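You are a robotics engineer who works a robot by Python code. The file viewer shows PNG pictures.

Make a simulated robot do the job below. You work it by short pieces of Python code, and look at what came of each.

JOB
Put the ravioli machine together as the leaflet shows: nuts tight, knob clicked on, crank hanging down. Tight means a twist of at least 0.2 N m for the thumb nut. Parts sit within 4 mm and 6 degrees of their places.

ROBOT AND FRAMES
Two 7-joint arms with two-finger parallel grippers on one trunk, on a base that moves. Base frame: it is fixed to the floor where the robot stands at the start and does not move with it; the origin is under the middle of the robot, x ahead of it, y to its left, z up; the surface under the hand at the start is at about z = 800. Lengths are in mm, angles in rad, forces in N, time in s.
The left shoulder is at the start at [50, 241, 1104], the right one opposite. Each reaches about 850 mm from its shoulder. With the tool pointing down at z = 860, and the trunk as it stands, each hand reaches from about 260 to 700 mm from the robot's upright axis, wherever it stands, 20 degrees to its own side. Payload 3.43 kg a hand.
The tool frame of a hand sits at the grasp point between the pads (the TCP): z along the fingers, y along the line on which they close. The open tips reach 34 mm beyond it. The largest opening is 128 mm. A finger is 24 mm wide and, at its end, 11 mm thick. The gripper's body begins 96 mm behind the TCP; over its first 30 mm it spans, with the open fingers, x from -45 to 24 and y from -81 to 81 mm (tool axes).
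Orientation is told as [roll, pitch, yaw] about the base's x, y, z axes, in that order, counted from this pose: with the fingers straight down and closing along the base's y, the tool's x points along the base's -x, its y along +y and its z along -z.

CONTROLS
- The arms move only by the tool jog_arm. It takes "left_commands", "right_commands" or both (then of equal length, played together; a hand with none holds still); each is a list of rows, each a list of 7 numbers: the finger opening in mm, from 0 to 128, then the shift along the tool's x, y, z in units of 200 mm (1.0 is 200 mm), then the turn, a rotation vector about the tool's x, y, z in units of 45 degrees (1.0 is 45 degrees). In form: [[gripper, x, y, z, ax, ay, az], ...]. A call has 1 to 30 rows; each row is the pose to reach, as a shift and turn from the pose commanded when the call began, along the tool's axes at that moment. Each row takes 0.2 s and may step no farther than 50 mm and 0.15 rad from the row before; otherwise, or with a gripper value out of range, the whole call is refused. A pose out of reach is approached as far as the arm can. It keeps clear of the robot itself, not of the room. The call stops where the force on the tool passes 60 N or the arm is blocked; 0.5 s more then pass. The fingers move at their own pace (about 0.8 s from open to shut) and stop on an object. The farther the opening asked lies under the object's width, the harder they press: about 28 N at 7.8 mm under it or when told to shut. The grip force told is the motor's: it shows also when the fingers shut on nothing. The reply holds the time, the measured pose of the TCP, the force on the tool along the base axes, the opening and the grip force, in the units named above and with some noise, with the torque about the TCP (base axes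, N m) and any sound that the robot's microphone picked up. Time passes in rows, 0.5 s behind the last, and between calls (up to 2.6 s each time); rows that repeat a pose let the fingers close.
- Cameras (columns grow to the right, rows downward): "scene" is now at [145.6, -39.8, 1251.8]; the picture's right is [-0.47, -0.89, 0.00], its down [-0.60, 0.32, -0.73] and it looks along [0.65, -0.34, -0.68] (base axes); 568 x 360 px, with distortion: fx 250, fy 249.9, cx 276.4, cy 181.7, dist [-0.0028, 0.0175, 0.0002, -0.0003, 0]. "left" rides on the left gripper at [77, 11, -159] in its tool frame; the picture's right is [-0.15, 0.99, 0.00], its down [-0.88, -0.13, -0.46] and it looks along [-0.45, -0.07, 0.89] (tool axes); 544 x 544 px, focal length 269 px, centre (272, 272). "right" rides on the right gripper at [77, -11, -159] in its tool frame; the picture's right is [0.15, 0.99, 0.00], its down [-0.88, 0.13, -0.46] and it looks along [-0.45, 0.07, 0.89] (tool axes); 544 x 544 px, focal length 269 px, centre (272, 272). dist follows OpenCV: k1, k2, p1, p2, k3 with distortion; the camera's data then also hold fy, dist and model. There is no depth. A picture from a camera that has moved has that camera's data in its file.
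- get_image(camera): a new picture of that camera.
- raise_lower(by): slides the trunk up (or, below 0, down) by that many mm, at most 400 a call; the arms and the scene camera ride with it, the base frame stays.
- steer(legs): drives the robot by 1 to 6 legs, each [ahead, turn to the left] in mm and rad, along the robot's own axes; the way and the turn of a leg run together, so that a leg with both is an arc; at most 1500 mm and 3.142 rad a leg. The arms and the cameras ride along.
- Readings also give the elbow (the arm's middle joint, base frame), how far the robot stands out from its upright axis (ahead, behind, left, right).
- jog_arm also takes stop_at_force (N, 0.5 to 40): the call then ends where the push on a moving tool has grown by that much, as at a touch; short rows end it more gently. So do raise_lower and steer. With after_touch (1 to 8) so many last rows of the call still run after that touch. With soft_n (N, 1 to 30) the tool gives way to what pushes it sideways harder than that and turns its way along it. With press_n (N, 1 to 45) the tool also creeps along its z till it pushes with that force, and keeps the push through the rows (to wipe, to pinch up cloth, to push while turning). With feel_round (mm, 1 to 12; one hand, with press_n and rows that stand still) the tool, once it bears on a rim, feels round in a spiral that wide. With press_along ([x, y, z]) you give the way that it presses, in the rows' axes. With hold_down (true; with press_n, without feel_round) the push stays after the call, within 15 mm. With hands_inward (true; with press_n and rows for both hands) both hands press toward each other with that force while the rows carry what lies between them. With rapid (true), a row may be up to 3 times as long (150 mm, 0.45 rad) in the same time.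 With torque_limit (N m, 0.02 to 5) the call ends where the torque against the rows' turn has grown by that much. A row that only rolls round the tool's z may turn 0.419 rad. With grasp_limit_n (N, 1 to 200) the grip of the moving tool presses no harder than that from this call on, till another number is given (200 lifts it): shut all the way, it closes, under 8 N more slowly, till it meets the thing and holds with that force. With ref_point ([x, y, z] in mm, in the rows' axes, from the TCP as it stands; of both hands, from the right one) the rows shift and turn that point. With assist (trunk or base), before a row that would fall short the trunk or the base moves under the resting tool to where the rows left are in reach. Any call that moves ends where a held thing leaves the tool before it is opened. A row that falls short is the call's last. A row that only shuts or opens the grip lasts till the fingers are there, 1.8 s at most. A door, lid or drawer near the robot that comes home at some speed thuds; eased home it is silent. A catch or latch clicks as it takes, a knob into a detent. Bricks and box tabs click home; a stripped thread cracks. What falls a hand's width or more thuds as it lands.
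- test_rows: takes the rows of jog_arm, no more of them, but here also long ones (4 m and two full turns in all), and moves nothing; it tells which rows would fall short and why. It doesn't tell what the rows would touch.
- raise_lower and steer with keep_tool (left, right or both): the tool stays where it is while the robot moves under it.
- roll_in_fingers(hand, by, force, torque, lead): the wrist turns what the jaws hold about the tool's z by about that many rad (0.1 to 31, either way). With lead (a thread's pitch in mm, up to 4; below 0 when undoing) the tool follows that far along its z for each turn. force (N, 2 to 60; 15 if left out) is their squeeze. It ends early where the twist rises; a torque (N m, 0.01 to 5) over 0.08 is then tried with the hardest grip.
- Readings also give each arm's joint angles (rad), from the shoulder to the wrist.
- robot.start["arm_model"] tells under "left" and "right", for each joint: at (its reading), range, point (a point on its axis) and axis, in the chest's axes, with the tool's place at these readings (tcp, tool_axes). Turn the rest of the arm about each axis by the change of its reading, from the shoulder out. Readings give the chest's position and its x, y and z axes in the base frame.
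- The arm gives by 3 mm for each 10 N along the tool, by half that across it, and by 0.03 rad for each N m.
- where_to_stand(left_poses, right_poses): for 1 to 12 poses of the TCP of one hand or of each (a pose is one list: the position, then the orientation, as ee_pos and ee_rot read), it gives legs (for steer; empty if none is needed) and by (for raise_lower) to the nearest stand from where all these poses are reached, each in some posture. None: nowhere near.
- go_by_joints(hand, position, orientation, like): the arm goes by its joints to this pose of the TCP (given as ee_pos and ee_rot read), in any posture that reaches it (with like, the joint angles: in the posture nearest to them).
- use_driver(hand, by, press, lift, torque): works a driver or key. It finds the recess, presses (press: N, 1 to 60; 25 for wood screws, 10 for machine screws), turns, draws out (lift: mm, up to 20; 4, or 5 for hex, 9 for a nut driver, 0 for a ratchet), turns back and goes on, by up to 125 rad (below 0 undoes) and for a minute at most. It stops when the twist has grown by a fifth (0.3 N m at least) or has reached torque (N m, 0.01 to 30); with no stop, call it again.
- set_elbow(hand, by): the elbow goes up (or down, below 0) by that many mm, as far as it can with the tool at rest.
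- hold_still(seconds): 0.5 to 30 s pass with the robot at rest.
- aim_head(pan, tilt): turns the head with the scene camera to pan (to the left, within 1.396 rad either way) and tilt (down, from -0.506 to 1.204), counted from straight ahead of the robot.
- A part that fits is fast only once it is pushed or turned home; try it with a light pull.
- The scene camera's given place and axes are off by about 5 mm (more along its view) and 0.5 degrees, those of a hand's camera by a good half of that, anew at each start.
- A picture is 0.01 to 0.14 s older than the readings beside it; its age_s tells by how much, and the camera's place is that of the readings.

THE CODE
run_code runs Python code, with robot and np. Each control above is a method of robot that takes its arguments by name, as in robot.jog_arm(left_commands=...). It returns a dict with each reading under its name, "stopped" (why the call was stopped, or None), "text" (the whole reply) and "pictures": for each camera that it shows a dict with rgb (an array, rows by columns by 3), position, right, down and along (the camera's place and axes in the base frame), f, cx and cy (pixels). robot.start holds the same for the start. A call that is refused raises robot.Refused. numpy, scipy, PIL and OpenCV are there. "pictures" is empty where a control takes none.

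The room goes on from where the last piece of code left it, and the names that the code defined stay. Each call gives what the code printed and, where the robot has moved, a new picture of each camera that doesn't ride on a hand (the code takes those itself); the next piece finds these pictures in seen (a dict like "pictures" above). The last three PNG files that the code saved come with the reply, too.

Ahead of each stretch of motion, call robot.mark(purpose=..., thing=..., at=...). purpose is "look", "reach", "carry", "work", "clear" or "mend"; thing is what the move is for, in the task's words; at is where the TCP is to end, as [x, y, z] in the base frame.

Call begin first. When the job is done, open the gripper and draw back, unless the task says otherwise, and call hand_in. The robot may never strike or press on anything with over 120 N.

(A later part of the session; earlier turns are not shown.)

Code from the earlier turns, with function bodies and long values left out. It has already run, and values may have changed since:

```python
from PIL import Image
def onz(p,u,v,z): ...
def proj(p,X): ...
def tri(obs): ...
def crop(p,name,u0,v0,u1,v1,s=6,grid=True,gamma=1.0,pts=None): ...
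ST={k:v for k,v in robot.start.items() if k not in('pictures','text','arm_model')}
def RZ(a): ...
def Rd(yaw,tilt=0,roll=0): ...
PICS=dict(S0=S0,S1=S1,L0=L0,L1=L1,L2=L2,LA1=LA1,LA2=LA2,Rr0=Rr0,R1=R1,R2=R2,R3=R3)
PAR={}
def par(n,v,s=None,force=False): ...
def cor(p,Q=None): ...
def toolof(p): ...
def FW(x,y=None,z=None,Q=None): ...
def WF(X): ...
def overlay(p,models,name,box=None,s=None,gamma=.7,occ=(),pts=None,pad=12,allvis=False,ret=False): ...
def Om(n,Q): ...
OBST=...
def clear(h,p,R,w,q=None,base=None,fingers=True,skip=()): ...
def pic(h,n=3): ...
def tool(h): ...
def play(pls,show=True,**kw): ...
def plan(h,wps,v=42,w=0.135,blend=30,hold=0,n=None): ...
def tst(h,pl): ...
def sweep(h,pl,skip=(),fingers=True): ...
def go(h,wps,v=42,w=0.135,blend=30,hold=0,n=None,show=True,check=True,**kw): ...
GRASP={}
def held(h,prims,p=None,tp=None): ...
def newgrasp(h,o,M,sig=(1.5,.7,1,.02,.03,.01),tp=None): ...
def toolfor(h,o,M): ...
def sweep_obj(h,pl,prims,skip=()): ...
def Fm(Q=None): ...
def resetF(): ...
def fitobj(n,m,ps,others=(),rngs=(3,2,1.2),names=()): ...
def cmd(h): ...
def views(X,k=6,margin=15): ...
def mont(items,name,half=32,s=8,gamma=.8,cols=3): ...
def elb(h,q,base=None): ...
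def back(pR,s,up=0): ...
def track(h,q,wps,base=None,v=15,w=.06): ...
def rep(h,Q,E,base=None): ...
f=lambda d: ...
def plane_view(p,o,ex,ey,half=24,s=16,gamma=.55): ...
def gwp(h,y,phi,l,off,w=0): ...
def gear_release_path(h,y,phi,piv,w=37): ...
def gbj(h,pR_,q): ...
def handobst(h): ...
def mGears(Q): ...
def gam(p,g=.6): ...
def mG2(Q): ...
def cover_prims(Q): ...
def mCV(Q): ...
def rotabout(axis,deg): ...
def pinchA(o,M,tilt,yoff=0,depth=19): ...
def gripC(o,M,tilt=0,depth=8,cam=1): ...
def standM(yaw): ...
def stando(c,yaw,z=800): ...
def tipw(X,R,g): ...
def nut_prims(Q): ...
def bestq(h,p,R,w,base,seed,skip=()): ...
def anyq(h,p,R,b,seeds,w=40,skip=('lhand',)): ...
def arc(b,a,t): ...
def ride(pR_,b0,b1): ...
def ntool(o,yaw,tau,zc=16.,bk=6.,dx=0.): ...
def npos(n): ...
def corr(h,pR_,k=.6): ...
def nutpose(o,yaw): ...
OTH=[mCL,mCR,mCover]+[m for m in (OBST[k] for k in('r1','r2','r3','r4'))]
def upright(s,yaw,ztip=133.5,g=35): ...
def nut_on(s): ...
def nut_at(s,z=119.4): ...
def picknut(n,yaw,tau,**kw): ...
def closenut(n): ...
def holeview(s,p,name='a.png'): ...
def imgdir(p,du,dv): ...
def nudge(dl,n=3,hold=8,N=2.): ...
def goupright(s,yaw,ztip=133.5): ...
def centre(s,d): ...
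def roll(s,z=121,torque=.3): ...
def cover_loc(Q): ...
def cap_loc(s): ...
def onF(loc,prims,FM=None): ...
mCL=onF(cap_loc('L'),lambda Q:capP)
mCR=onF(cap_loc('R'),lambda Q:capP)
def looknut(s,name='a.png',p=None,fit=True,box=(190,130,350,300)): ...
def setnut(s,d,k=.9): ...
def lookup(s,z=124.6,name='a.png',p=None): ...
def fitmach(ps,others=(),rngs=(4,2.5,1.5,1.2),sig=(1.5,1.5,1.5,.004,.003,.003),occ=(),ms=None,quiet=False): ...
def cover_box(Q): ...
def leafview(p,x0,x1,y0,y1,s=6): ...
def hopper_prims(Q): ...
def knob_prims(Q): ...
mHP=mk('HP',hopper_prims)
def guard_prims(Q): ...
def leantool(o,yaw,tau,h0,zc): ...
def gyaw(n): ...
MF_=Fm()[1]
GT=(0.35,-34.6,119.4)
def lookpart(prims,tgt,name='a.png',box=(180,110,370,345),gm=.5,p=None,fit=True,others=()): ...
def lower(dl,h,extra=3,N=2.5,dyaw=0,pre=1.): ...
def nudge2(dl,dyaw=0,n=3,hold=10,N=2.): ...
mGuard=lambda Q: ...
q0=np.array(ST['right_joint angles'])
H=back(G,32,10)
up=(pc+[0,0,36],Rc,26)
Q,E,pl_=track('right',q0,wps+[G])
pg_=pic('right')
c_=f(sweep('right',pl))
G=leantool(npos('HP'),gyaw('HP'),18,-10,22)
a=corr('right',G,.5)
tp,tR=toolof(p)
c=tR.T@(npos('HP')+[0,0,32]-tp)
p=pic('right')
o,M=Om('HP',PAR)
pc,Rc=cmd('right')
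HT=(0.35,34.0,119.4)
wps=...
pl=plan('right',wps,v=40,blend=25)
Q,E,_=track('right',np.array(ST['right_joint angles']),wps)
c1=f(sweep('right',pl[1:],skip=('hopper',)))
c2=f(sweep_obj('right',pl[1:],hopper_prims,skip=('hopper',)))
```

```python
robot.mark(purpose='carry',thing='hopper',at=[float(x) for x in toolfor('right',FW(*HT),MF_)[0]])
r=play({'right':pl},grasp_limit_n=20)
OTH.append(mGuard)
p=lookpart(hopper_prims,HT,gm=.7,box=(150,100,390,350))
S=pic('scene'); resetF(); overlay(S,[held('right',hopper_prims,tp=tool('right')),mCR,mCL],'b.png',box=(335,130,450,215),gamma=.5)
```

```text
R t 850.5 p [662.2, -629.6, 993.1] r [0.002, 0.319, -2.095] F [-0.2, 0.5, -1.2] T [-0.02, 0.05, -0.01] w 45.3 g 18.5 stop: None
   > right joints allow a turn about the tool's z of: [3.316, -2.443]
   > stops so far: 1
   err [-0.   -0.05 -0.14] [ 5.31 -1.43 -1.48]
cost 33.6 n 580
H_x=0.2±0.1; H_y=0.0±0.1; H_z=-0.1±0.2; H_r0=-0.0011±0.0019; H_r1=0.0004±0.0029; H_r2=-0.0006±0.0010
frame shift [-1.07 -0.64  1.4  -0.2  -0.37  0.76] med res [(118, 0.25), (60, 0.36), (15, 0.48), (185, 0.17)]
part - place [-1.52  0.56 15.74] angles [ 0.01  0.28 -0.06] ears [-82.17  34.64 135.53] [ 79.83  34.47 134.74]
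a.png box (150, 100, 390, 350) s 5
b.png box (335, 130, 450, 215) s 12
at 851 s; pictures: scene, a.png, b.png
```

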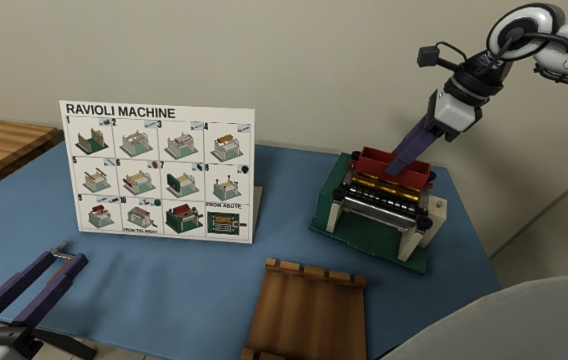

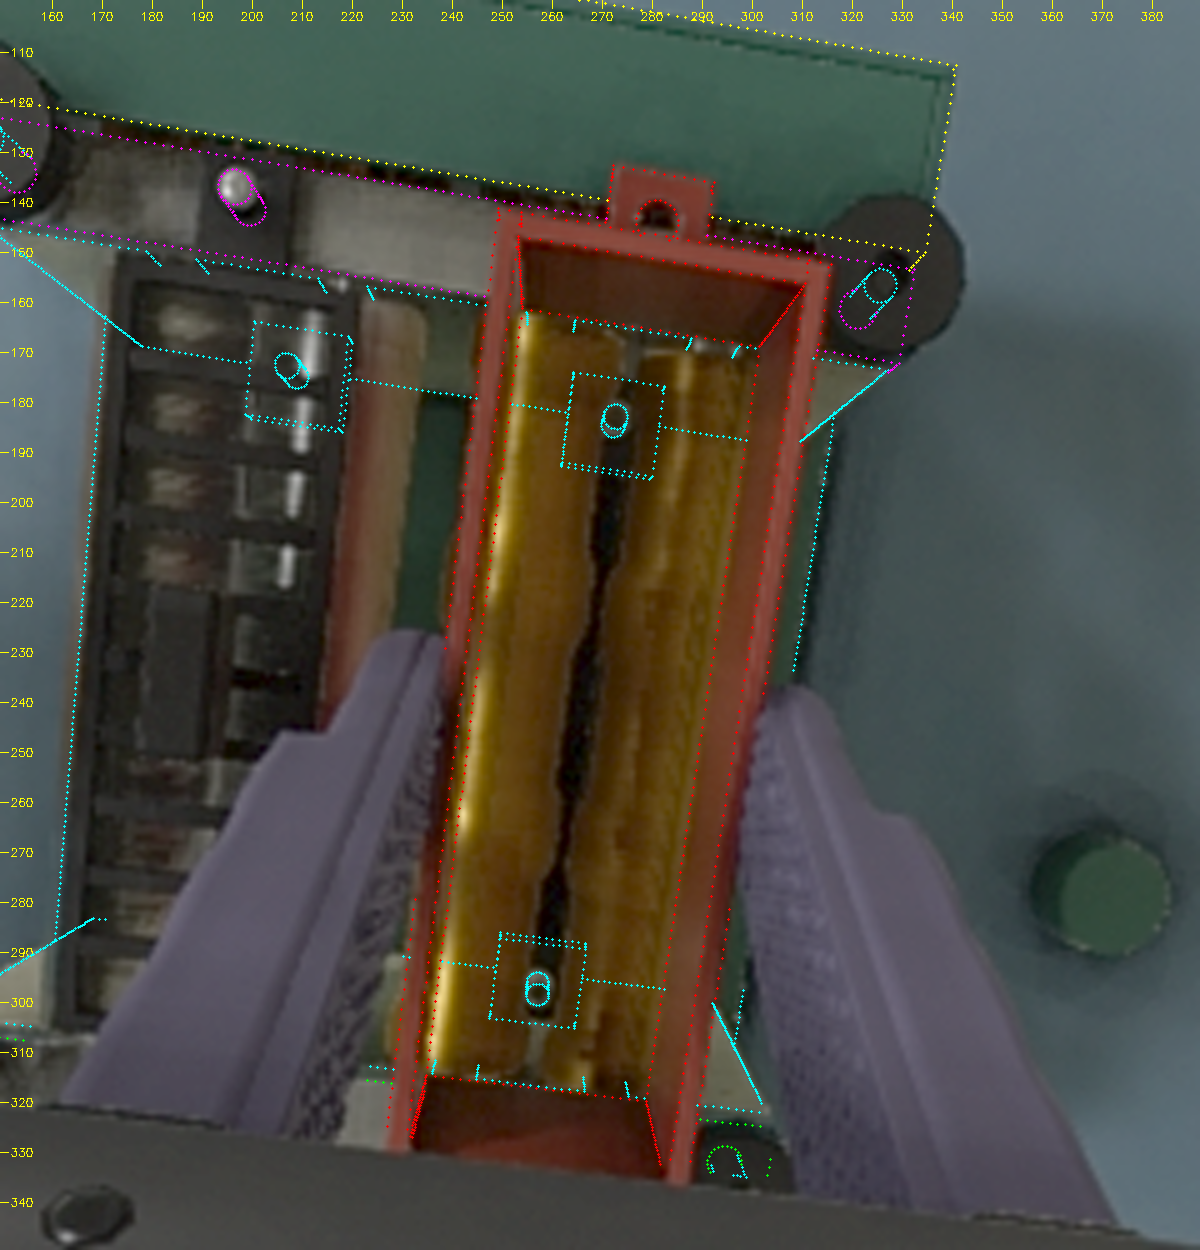

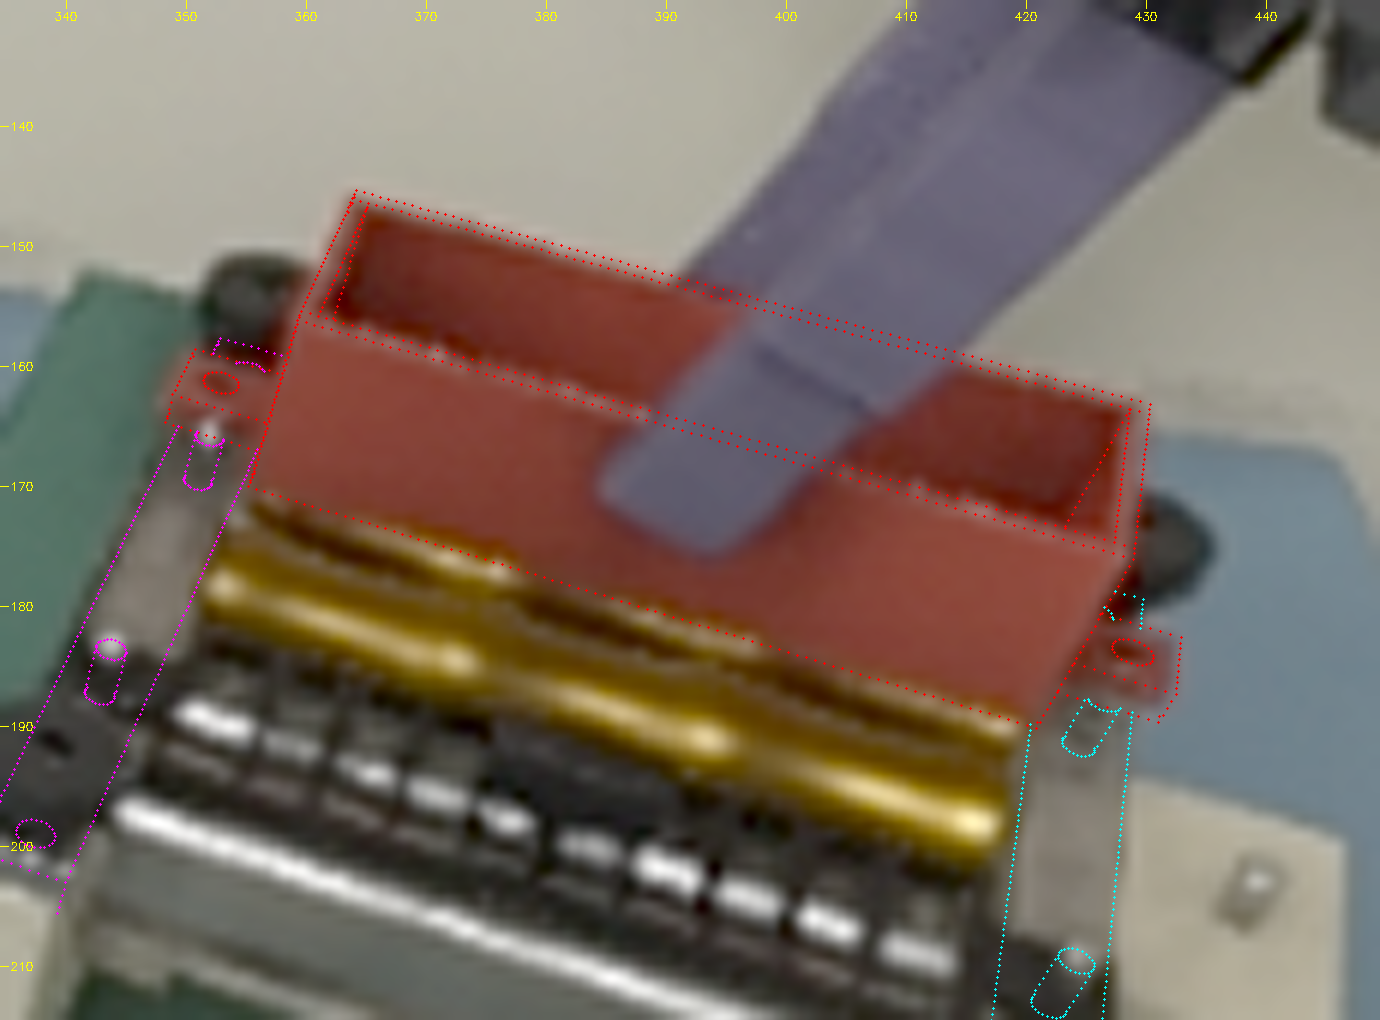

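```python
lower((1.1,-.4),15.7,dyaw=.2,N=3)
p=lookpart(hopper_prims,HT,gm=.7,fit=False,box=(225,110,345,200))
```

```text
R t 852.1 p [662.0, -630.1, 988.1] r [0.002, 0.319, -2.095] F [-1.5, 0.0, -1.4] T [0.0, 0.04, 0.03] w 45.3 g 18.3 stop: stopped in row 5 (right hand): the force on the tool changed by as much as was asked; the commanded pose now lies on the row's line, as far along as the tool got
   > right joints allow a turn about the tool's z of: [3.316, -2.443]
   > stops so far: 1
   > stopped in row 5 (right hand): the force on the tool changed by as much as was asked; the commanded pose now lies on the row's line, as far along as the tool got
sank 6.121353727611677
frame shift [-0.86 -1.42  1.36  0.97 -1.09  0.87] med res [(116, 0.24), (86, 0.32), (17, 0.45), (198, 0.19)]
part - place [-0.32  0.57  9.69] angles [ 0.01  0.31 -0.06] ears [-80.97  34.66 129.53] [ 81.03  34.48 128.66]
a.png box (225, 110, 345, 200) s 11
at 852 s; pictures: scene, a.png
```

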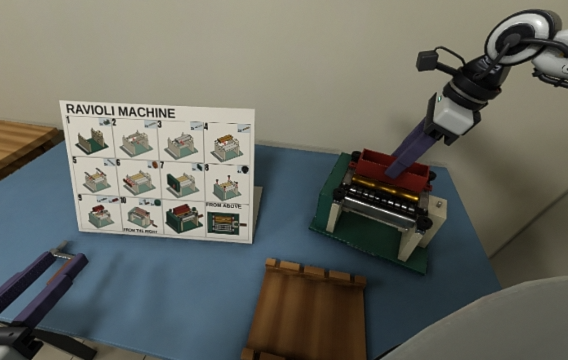

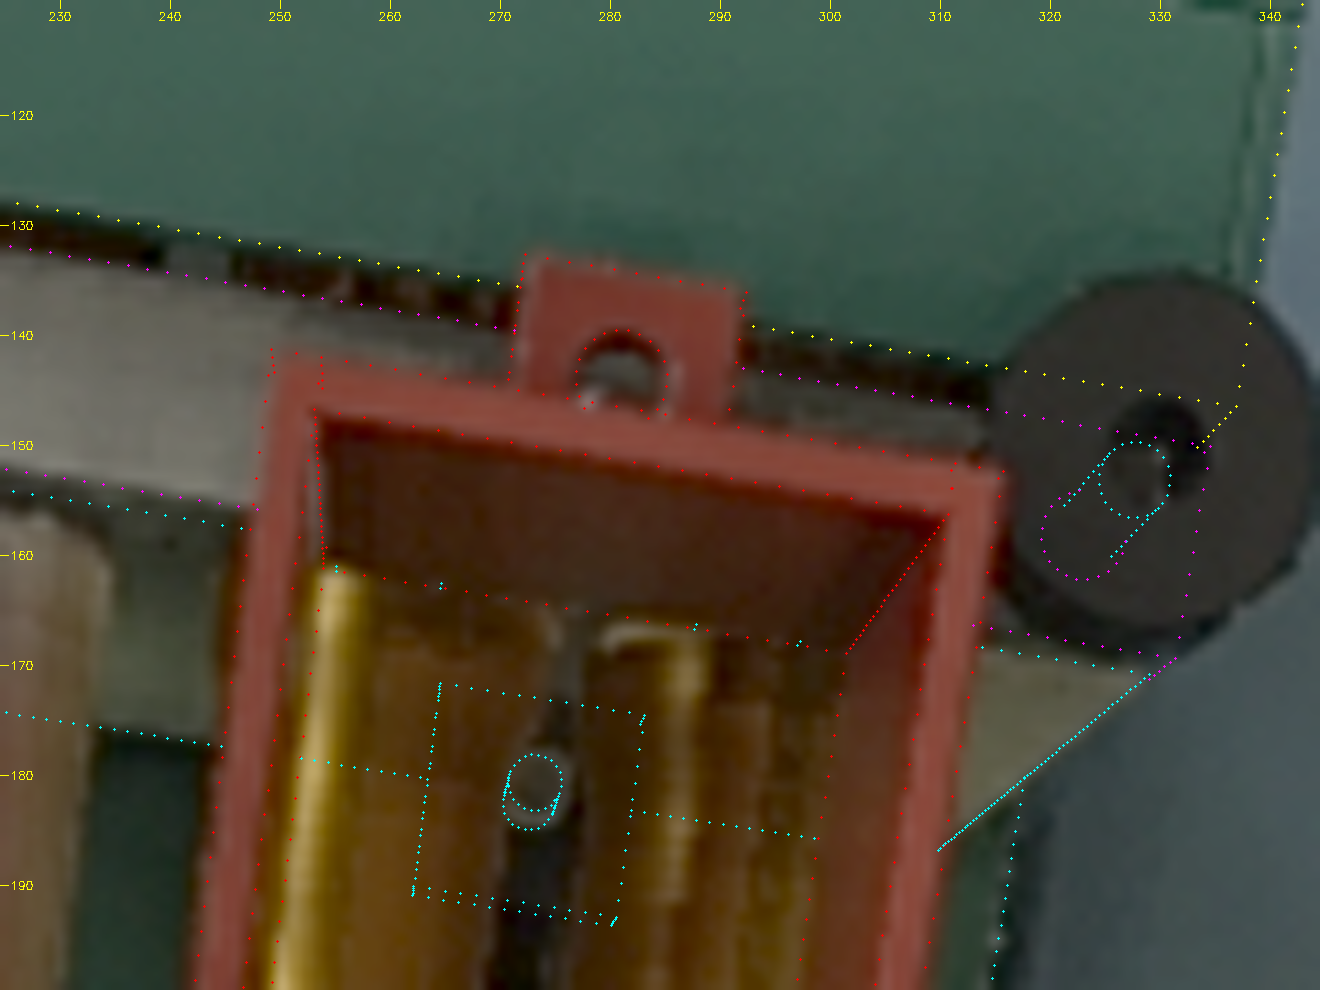

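```python
nudge2((.3,-.8),dyaw=.25,hold=11,N=2.6)
p=lookpart(hopper_prims,HT,gm=.7,fit=False,box=(225,110,345,200))
S=pic('scene'); resetF(); overlay(S,[held('right',hopper_prims,tp=tool('right'))],'b.png',box=(335,130,450,215),gamma=.5)
```

```text
R t 855.0 p [661.6, -629.9, 977.6] r [0.003, 0.315, -2.09] F [-0.4, -0.2, 1.9] T [-0.17, 0.11, -0.07] w 45.3 g 18.4 stop: None
   > right joints allow a turn about the tool's z of: [3.316, -2.443]
   > stops so far: 1
sank 10.48227064162836
frame shift [-0.67  0.46  0.11  0.78 -0.21 -1.11] med res [(121, 0.28), (98, 0.39), (19, 0.29), (215, 0.13)]
part - place [ 0.5  -0.32  0.38] angles [0.09 0.19 0.39] ears [-80.15  33.14 120.06] [ 81.84  34.23 119.51]
a.png box (225, 110, 345, 200) s 11
b.png box (335, 130, 450, 215) s 12
at 855 s; pictures: scene, a.png, b.png
```

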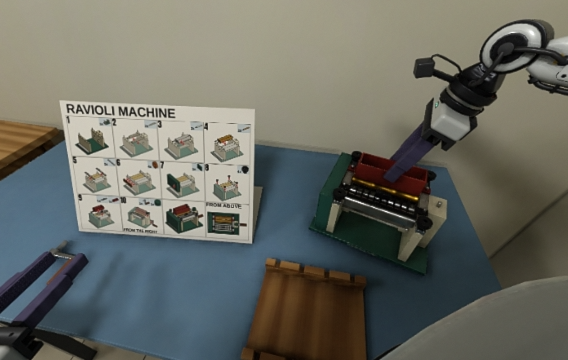

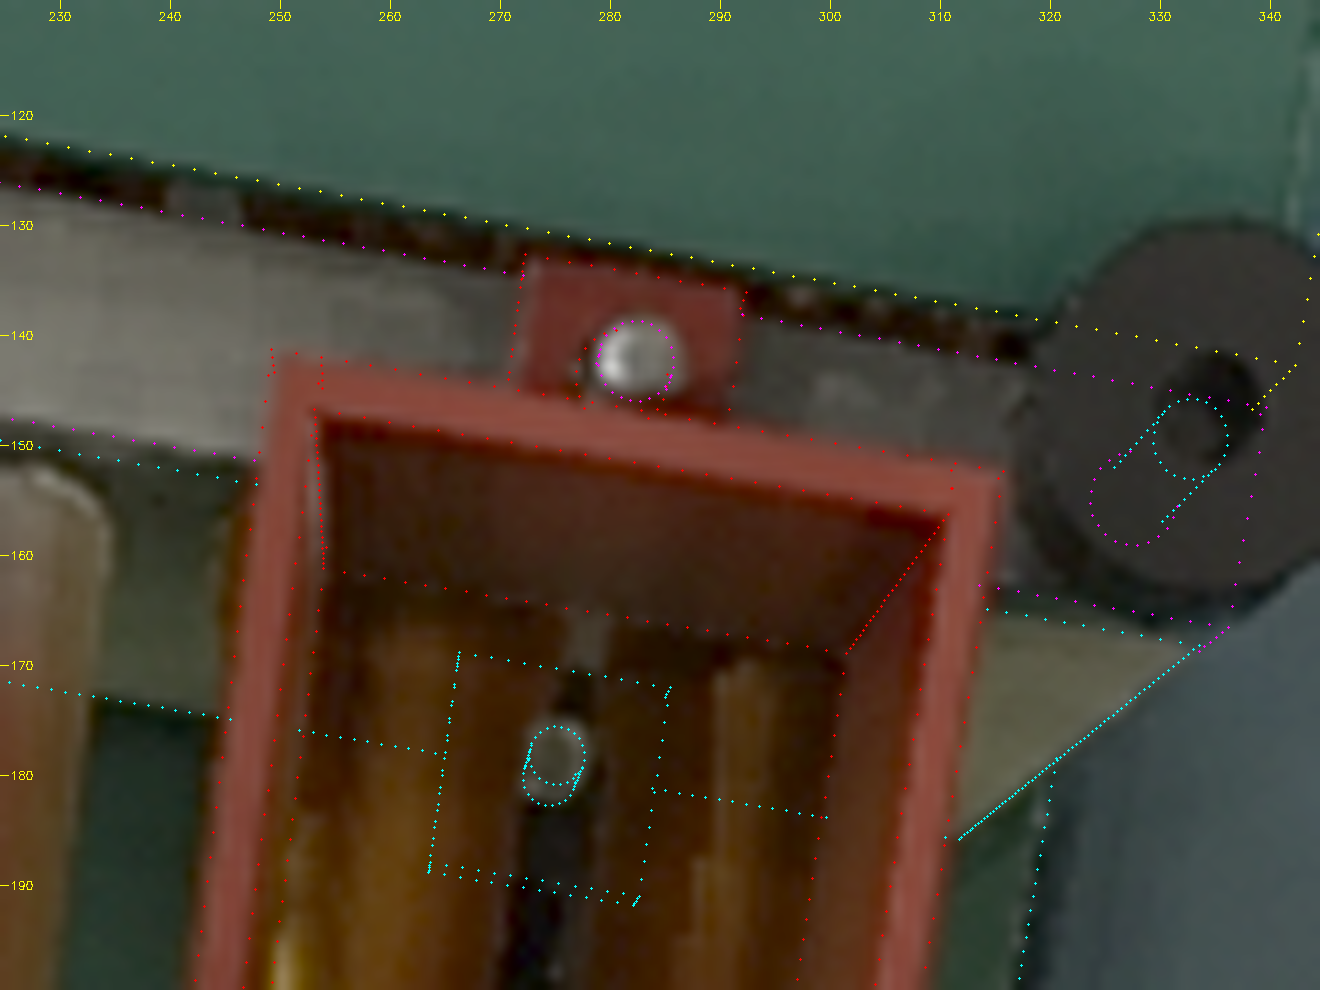

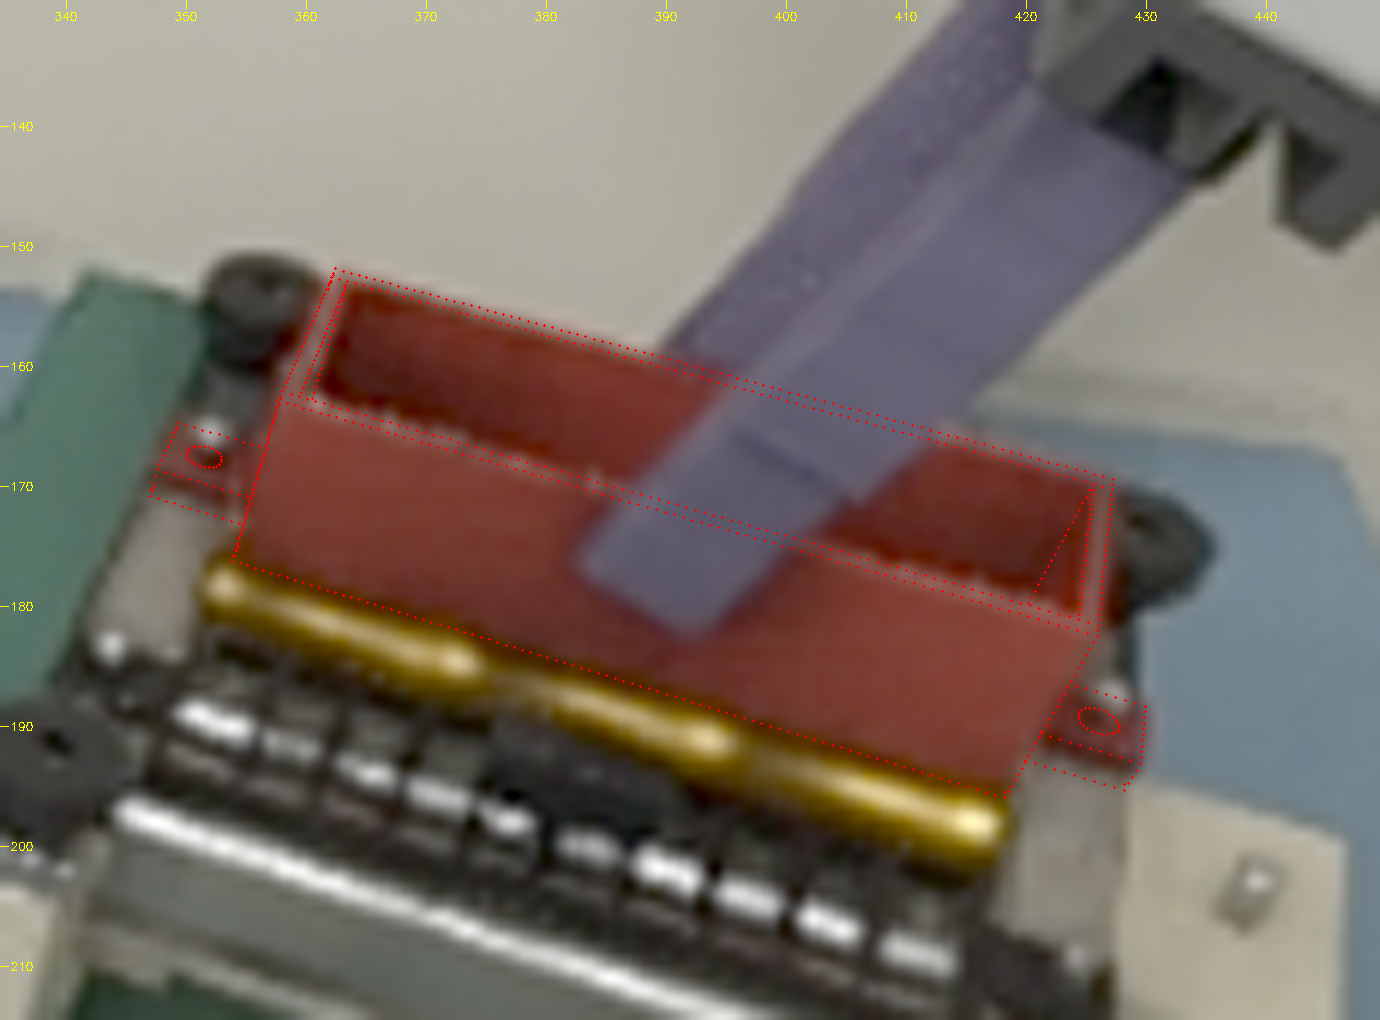

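```python
resetF(); mHopper=lambda Q:(Fm(Q)[0]+Fm(Q)[1]@np.array(HT),Fm(Q)[1],hopper_prims(Q)); OBST['hopper']=mHopper; OTH.append(mHopper)
Cc=[537,95,810]
V=views(Cc,k=60,margin=40); print(V)
Hh=FW(122.7,0,95); out=[]
for n,p in PICS.items():
    if 'cam' not in p: continue
    pc_=cor(p); dv=np.array(pc_['position'])-Hh; dn=np.linalg.norm(dv); cs=dv@Fm()[1][:,0]/dn
    if cs>.1 and (-dv)@pc_['along']>30:
        u,v=proj(pc_,Hh)
        if 10<u<530 and 10<v<330: out.append((round(dn/cs),n,round(dn),round(cs,2),round(u),round(v)))
print(sorted(out)[:14])
```

```text
[(188, 'L70', 162, 283, 203), (188, 'L71', 162, 283, 203), (188, 'L72', 162, 283, 203), (188, 'L73', 162, 283, 203), (195, 'L69', 167, 296, 211), (258, 'L68', 199, 319, 271), (262, 'L183', 200, 324, 276), (407, 'L25', 221, 239, 417), (412, 'L14', 431, 231, 483), (412, 'L2', 431, 231, 483), (453, 'L0', 316, 245, 461), (483, 'L1', 281, 338, 497), (489, 'L58', 133, 305, 555), (506, 'S0', 124, 246, 606), (521, 'S133', 54, 271, 718), (521, 'S135', 54, 271, 718), (523, 'S162', 55, 272, 719), (523, 'S167', 55, 272, 719), (523, 'S172', 55, 272, 719), (523, 'S198', 55, 272, 720), (523, 'S201', 55, 272, 720), (523, 'S62', 153, 196, 583), (524, 'S188', 55, 272, 720), (524, 'S192', 55, 272, 721), (525, 'S147', 56, 272, 721), (578, 'R170', 195, 473, 741), (600, 'R181', 419, 479, 826), (611, 'Rr0', 454, 291, 739), (792, 'R122', 308, 148, 878), (793, 'R123', 308, 147, 881)]
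[(1951, 'R144', 251, np.float64(0.13), 363, 203), (2265, 'R156', 238, np.float64(0.1), 210, 142), (2374, 'R145', 254, np.float64(0.11), 366, 220)]
at 855 s; pictures: none, as the robot has not moved
```

```python
mont([('L69',Cc),('L70',Cc),('L68',Cc),('L112',Cc),('L25',Cc),('L14',Cc)],'a.png',half=80,s=3,gamma=.7)
Y_=Fm()[1][:,1]; Z_=np.array([0,0,1.])
ims=[]
for k in('R144','R145','R156'):
    resetF(); fitmach([PICS[k]],quiet=True); ims.append(plane_view(PICS[k],FW(122.7,0,100),Fm()[1][:,1],-Z_,half=30,s=8))
resetF(); Image.fromarray(np.concatenate(ims,1)).save('b.png')
crop(PICS['R144'],'c.png',335,180,405,245,16,gamma=.6)
```

```text
at 855 s; pictures: a.png, b.png, c.png
```

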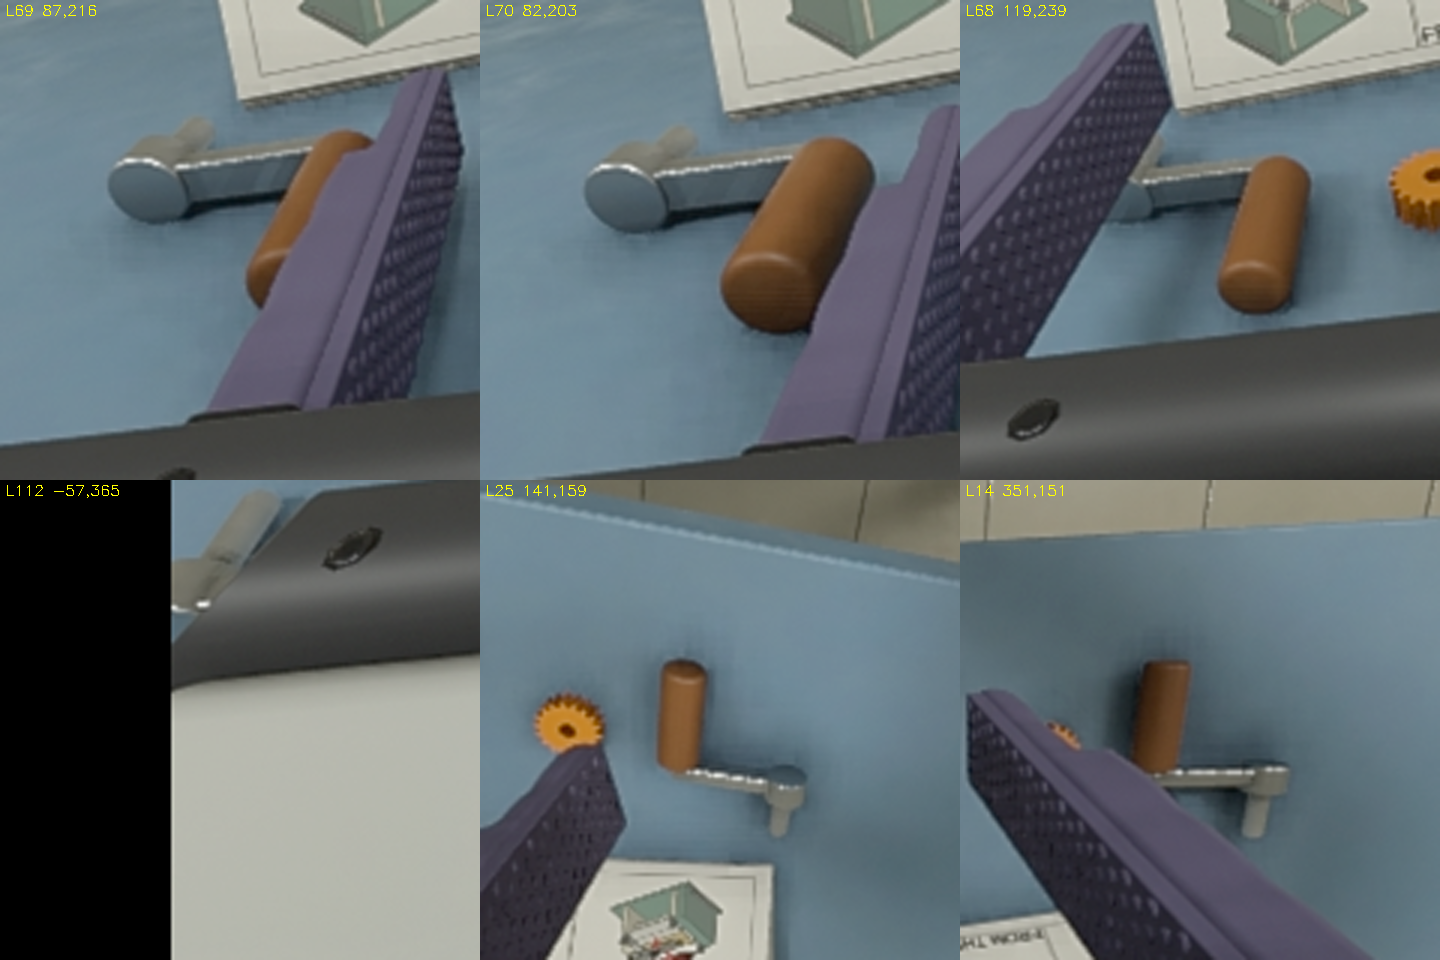

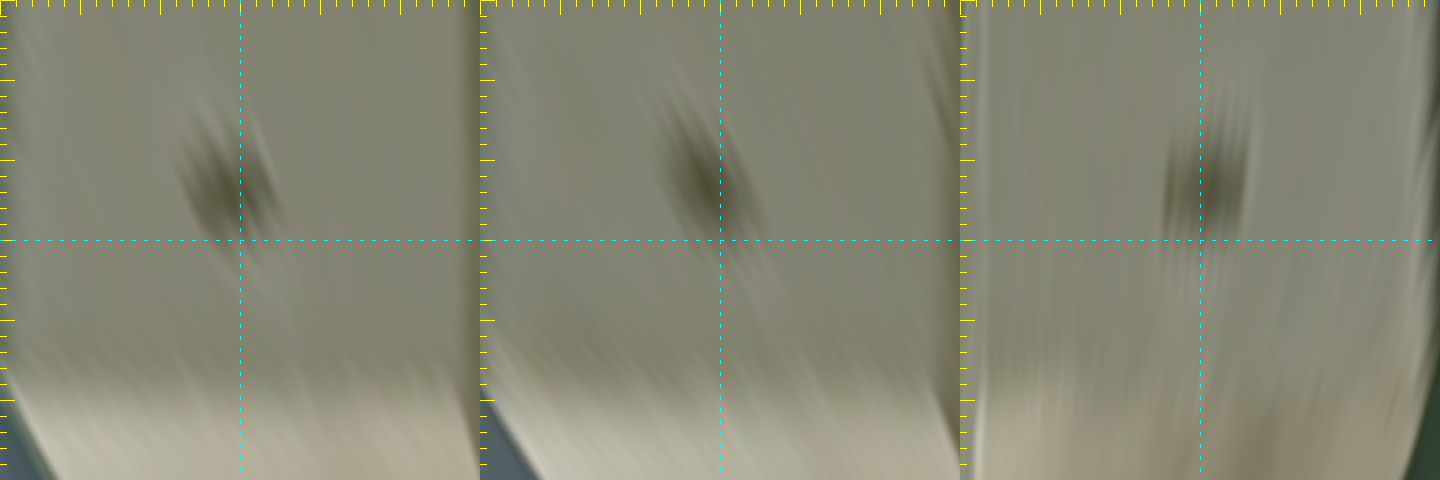

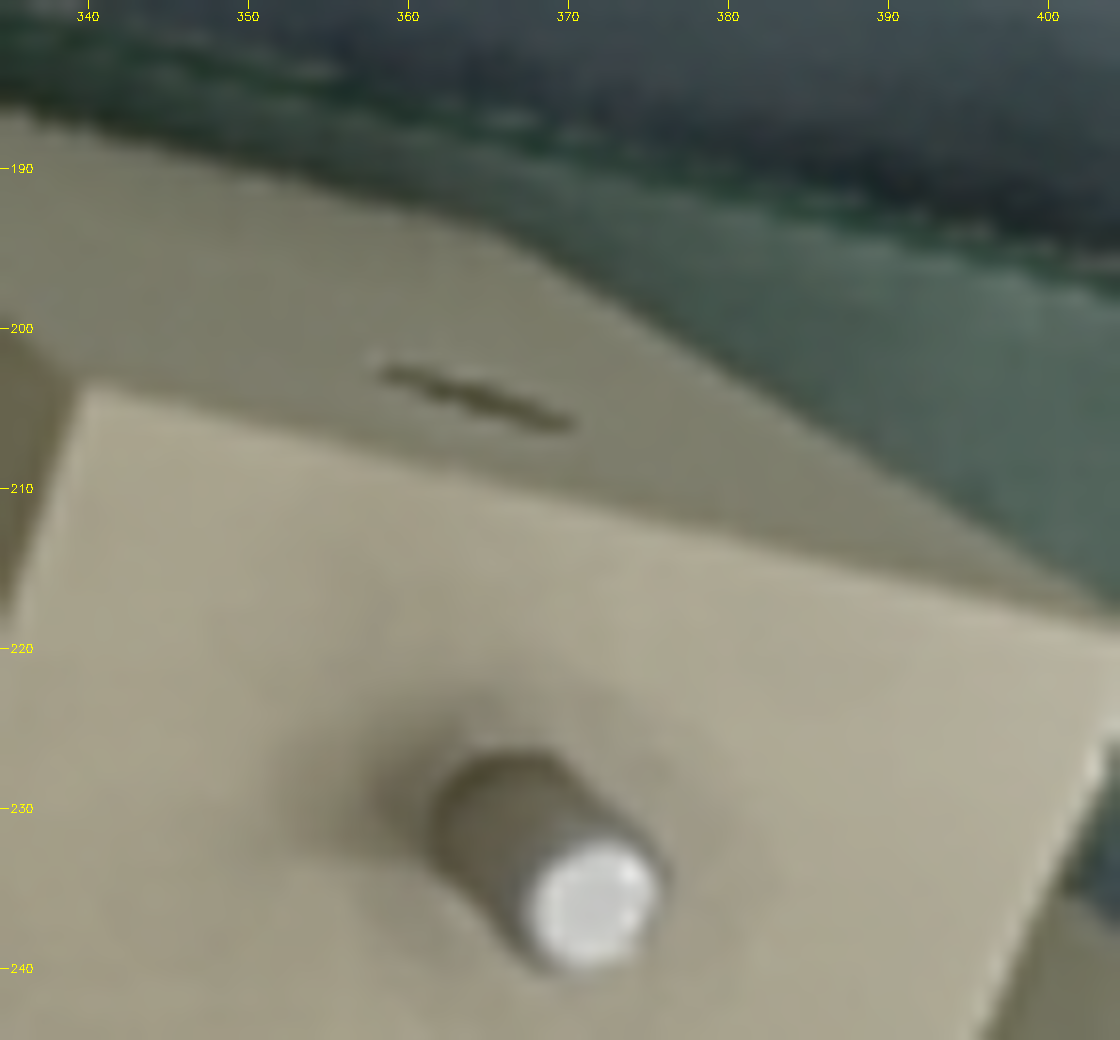

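```python
def crank_prims(Q):
    g=lambda k:Q['CK_'+k]
    return [('c',0,0,0,g('r'),0,g('l'),'nobot'),('c',0,0,0,g('R'),-g('h'),0),('b',-g('a1'),-g('a0'),-g('L'),-g('R')+1.5,-g('w'),g('w')),('c',0,-g('L'),0,g('G'),-g('g1'),-g('g0'))]
def mCK(Q):
    o,M=Om('CK',Q); return o+[0,0,Q['CK_z']],M,crank_prims(Q)
P69,P70,P25,P14=[cor(PICS[k]) for k in('L69','L70','L25','L14')]
hub=tri([(P69,87+150/3-.5,216+190/3-.5),(P70,82+(628-480)/3-.5,203+200/3-.5),(P25,141+(786-480)/3-.5,159+(777-480)/3-.5)]); print(hub)
hend=tri([(P70,82+(772-480)/3-.5,203+292/3-.5),(cor(PICS['L68']),119+(1254-960)/3-.5,239+286/3-.5),(P25,141+(685-480)/3-.5,159+(670-480)/3-.5)]); print(hend)
print(onz(P14,351+(1253-960)/3,151+(836-480)/3,810),onz(P14,351+(1270-960)/3,151+(780-480)/3,810),onz(P14,351+(1156-960)/3,151+(772-480)/3,810),onz(P14,351+(1168-960)/3,151+(660-480)/3,810))
```

```text
(array([574.3 , 122.84, 810.73]), [array([-0.6,  1.6]), array([-0.2, -0.6]), array([-0.4,  0.4])])
(array([507.79,  81.74, 810.31]), [array([0.1, 1. ]), array([-1.1,  0.5]), array([-0.8,  0.5])])
[609.09 115.21 810.  ] [580.22 126.49 810.  ] [558.79  70.66 810.  ] [502.7   83.82 810.  ]
at 855 s; pictures: none, as the robot has not moved
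```

```python
for k,v,s in[('CK_x',587.5,4),('CK_y',120,4),('CK_yaw',np.radians(-13),.05),('CK_z',10.3,1),('CK_r',4.7,1),('CK_l',22,3),('CK_R',10,1),('CK_h',13.5,2),('CK_a0',6,2),('CK_a1',12,2),('CK_w',7,1.5),('CK_L',55,3),('CK_G',10.5,1),('CK_g0',12,2),('CK_g1',68,3)]: par(k,v,s,True)
PC=[PICS[k] for k in('L69','L70','L68','L25','L14','L0')]+[PICS[k] for k in PICS if k.startswith('L12') and len(k)==4]
print([p['name'] for p in PC])
fitobj('CK',mCK,PC,[],rngs=(5,3,2,1.5),names=['CK_'+k for k in('z','r','l','R','h','a0','a1','w','L','G','g0','g1')])
overlay(PICS['L70'],[mCK],'a.png',gamma=.7); overlay(PICS['L14'],[mCK],'b.png',gamma=.7); overlay(PICS['L25'],[mCK],'c.png',gamma=.7)
```

```text
['L69', 'L70', 'L68', 'L25', 'L14', 'L0', 'L128']
cost 127.5 n 932
CK_x=584.7±0.4; CK_y=119.2±0.2; CK_yaw=-0.2553±0.0043; CK_z=11.0±0.1; CK_r=4.7386±0.1874; CK_l=25.9±0.7; CK_R=10.4±0.1; CK_h=13.3±0.4; CK_a0=12.2±0.4; CK_a1=12.2±0.4; CK_w=5.2±0.1; CK_L=56.5±0.3; CK_G=10.5±0.1; CK_g0=12.8±0.6; CK_g1=66.6±0.5
a.png box (104, 231, 221, 325) s 11
b.png box (396, 200, 471, 280) s 12
c.png box (186, 205, 260, 289) s 12
at 855 s; pictures: a.png, b.png, c.png
```

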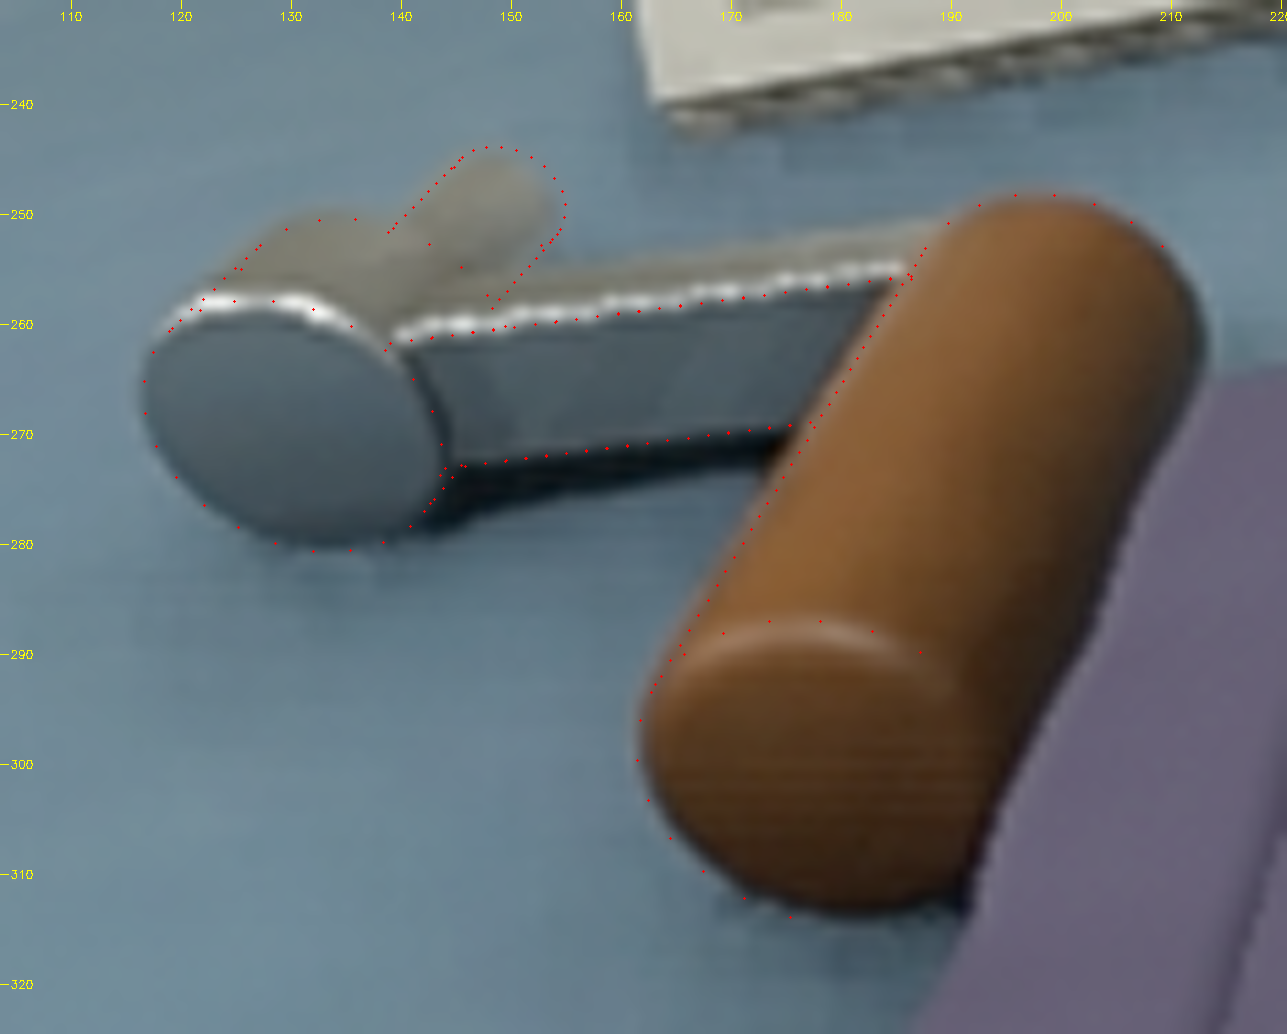

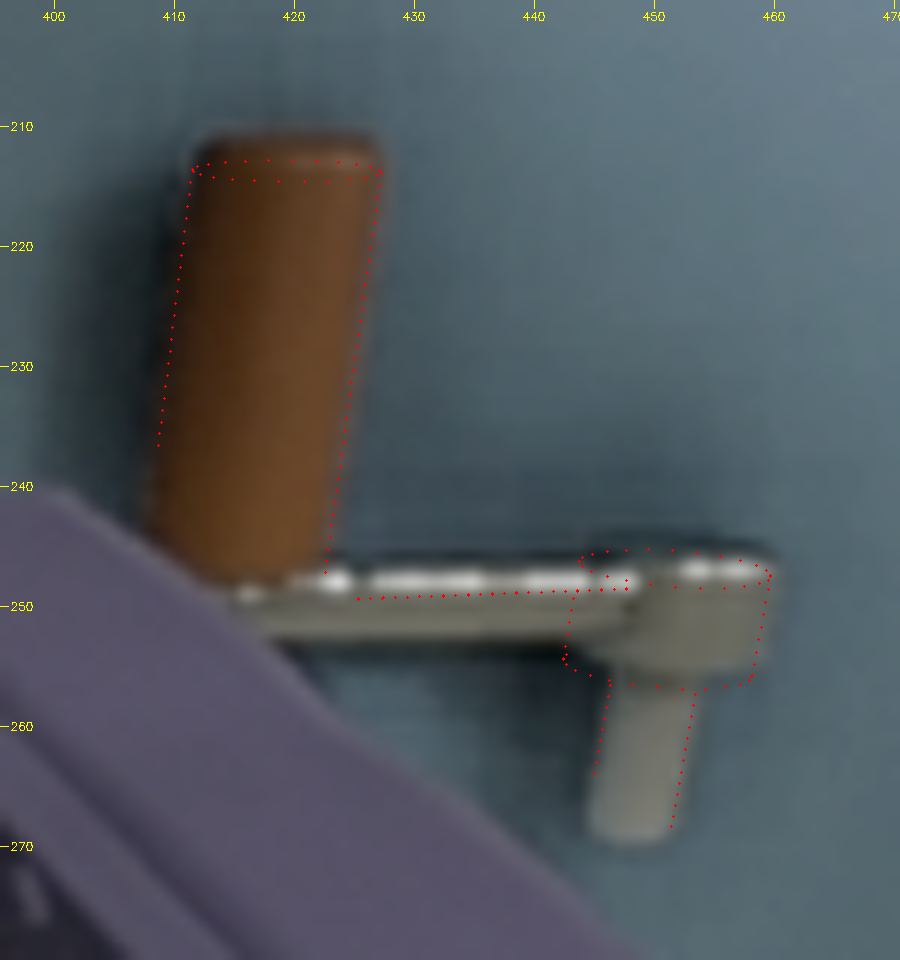

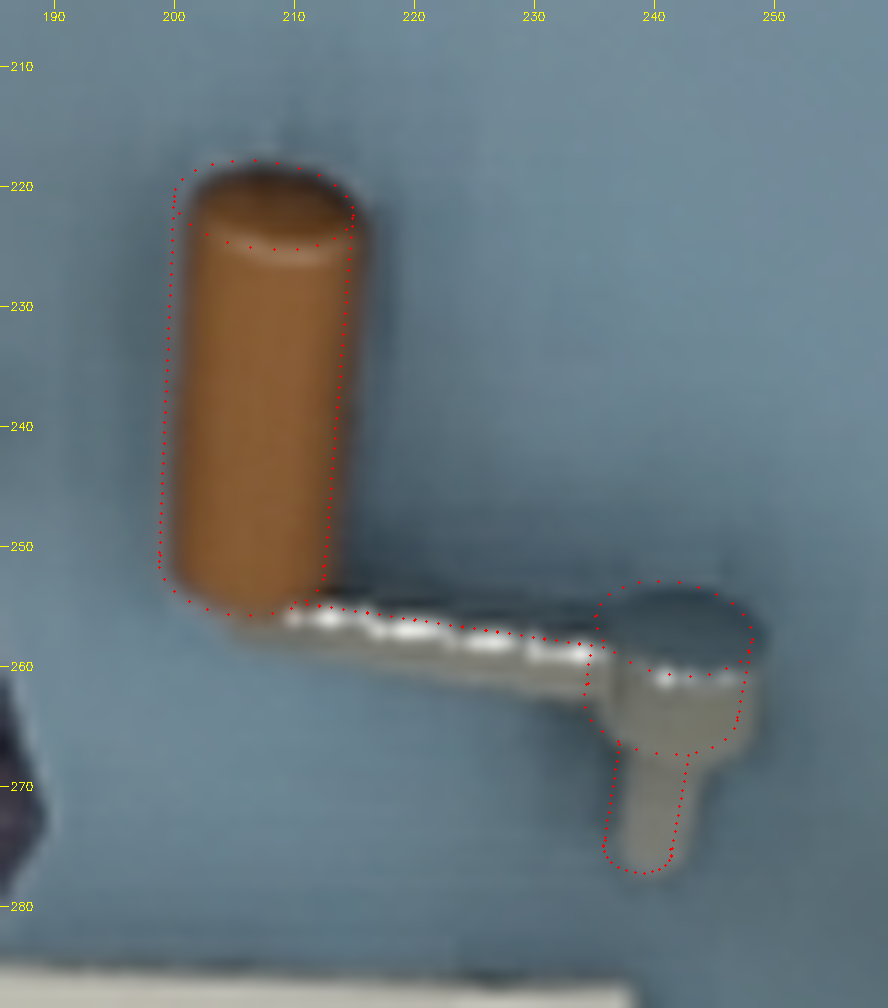

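```python
PAR.update(CK_a0=5.5,CK_a1=12.5,CK_w=5.6,CK_l=25.,CK_g1=67.5); OBST['crank']=mCK
def gR(phi,var='T',sc=-1.8,a0=0.):
    c,s=np.cos(np.radians(phi)),np.sin(np.radians(phi)); z=np.array([s,-c,0]); x=np.array([c,s,0.])
    t=np.array([sc,-a0,0])-12*x-34*z
    if var=='O': x=-x
    return t,np.c_[x,np.cross(z,x),z]
def gL(tau,flip=False,sx=-38.,zc=-7.5):
    c,s=np.cos(np.radians(tau)),np.sin(np.radians(tau)); z=np.array([s,0,-c]); x=np.array([c,0,s])
    t=np.array([sx-12*c+ (10*s),-PAR['CK_L'],zc])+12*x-34*z if tau>=0 else None
    if flip: x=-x
    return t,np.c_[x,np.cross(z,x),z]
def at(oM,g): return oM[0]+oM[1]@g[0],oM[1]@g[1]
resetF(); Xf,Yf=Fm()[1][:,0],Fm()[1][:,1]; MI=np.c_[-Xf,[0,0,1.],Yf]; print(np.linalg.det(MI))
SEAT=(FW(122.9,0,105.5),MI); oC=mCK(PAR)[:2]
qR0=np.array(ST['right_joint angles']); qL0=np.array(ST['left_joint angles']); print(qR0,qL0)
QI={}
for var,phi in[('T',45),('T',55),('T',65),('O',10),('O',25)]:
    T=at(SEAT,gR(phi,var)); r_=anyq('right',*T,None,[qR0,np.array([1.5,2,-1.5,2,-1.2,1.2,2.4]),np.array([1.5,2,-1.5,2,-1,1.,-.8])],21)
    print(var,phi,None if r_ is None else (r_[3],r_[4].round(2),elb('right',r_[4]).round(),f(clear('right',*T,21,r_[4])))); QI[var,phi]=r_[4]
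QP={}
for tau in(0,15,30):
  for flip in(False,True):
    T=at(oC,gL(tau,flip)); Q,E,_=track('left',qL0,[back(T,50),T]); QP[tau,flip]=Q[-1]; print(tau,flip,rep('left',Q,E),f(clear('left',*T,40,Q[-1],skip=('lhand',))))
```

```text
1.0
[ 1.02  1.72 -0.94  1.88 -1.34  1.34 -0.43] [ 1.35  1.17 -2.13  2.05 -1.13 -0.64 -0.73]
T 45 (np.float64(0.32), array([ 0.82,  2.24, -1.59,  1.88, -0.16,  0.79, -1.89]), array([ 247., -851., 1279.]), {'frame': 2.0, 'r2': 37.1, 'r1': 44.3, 'r3': 37.1, 'r4': 44.3, 'capR': 36.3, 'hopper': 38.9, 'guard': 38.6})
T 55 (np.float64(0.38), array([ 0.8 ,  2.18, -1.73,  1.79,  0.16,  0.9 , -2.22]), array([ 261., -856., 1268.]), {'frame': 2.0, 'r2': 37.1, 'r1': 44.3, 'r3': 37.1, 'r4': 44.3, 'capR': 36.3, 'hopper': 38.9, 'guard': 38.6})
T 65 (np.float64(0.45), array([ 0.96,  2.11, -1.92,  1.68,  0.27,  1.05, -2.36]), array([ 263., -866., 1235.]), {'frame': 2.0, 'r2': 37.1, 'r1': 44.3, 'r3': 37.1, 'r4': 44.3, 'capR': 36.3, 'hopper': 38.9, 'guard': 38.6})
O 10 (np.float64(0.46), array([ 1.39,  2.04, -1.42,  2.05, -1.41,  1.37,  2.54]), array([ 269., -875., 1184.]), {'frame': 2.0, 'r2': 37.1, 'r1': 44.3, 'r3': 37.1, 'r4': 44.3, 'capR': 36.3, 'hopper': 38.2, 'guard': 37.8})
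O 25 (np.float64(0.37), array([ 1.48,  2.19, -1.58,  2.01, -1.23,  1.18,  2.27]), array([ 219., -874., 1173.]), {'frame': 2.0, 'r2': 37.1, 'r1': 44.3, 'r3': 37.1, 'r4': 44.3, 'capR': 36.3, 'hopper': 38.9, 'guard': 38.6})
0 False end [ 1.48  0.7  -1.65  1.33  1.42 -1.41 -2.96] elb [ 200.  144. 1133.] marg 0.04 maxstep 0.36 min|j6| 0.29 maxj2 1.18 err 74.6 {'table': 3.5, 'crank': 9.6}
0 True end [ 1.17  0.49 -1.12  1.18  1.15 -1.66 -0.1 ] elb [ 235.  101. 1056.] marg 0.26 maxstep 0.08 min|j6| 0.65 maxj2 1.17 err 0.0 {'table': 3.5, 'crank': 9.6}
15 False end [ 1.59  0.84 -1.84  1.54  1.45 -1.05 -2.96] elb [ 161.  163. 1156.] marg 0.04 maxstep 0.33 min|j6| 0.25 maxj2 1.19 err 46.4 {'table': 3.5, 'crank': 9.5}
15 True end [ 1.22  0.76 -1.34  1.47  1.32 -1.28 -0.  ] elb [ 174.  147. 1082.] marg 0.31 maxstep 0.07 min|j6| 0.64 maxj2 1.17 err 0.0 {'table': 3.5, 'crank': 9.5}
30 False end [ 1.81  0.84 -2.29  1.69  1.56 -0.5  -2.96] elb [ 155.  162. 1198.] marg 0.04 maxstep 0.41 min|j6| 0.20 maxj2 1.20 err 13.0 {'table': 3.5, 'crank': 9.5}
30 True end [ 1.32  0.96 -1.59  1.66  1.38 -0.84  0.04] elb [ 122.  171. 1110.] marg 0.30 maxstep 0.05 min|j6| 0.64 maxj2 1.17 err 0.0 {'table': 3.5, 'crank': 9.5}
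at 855 s; pictures: none, as the robot has not moved
```

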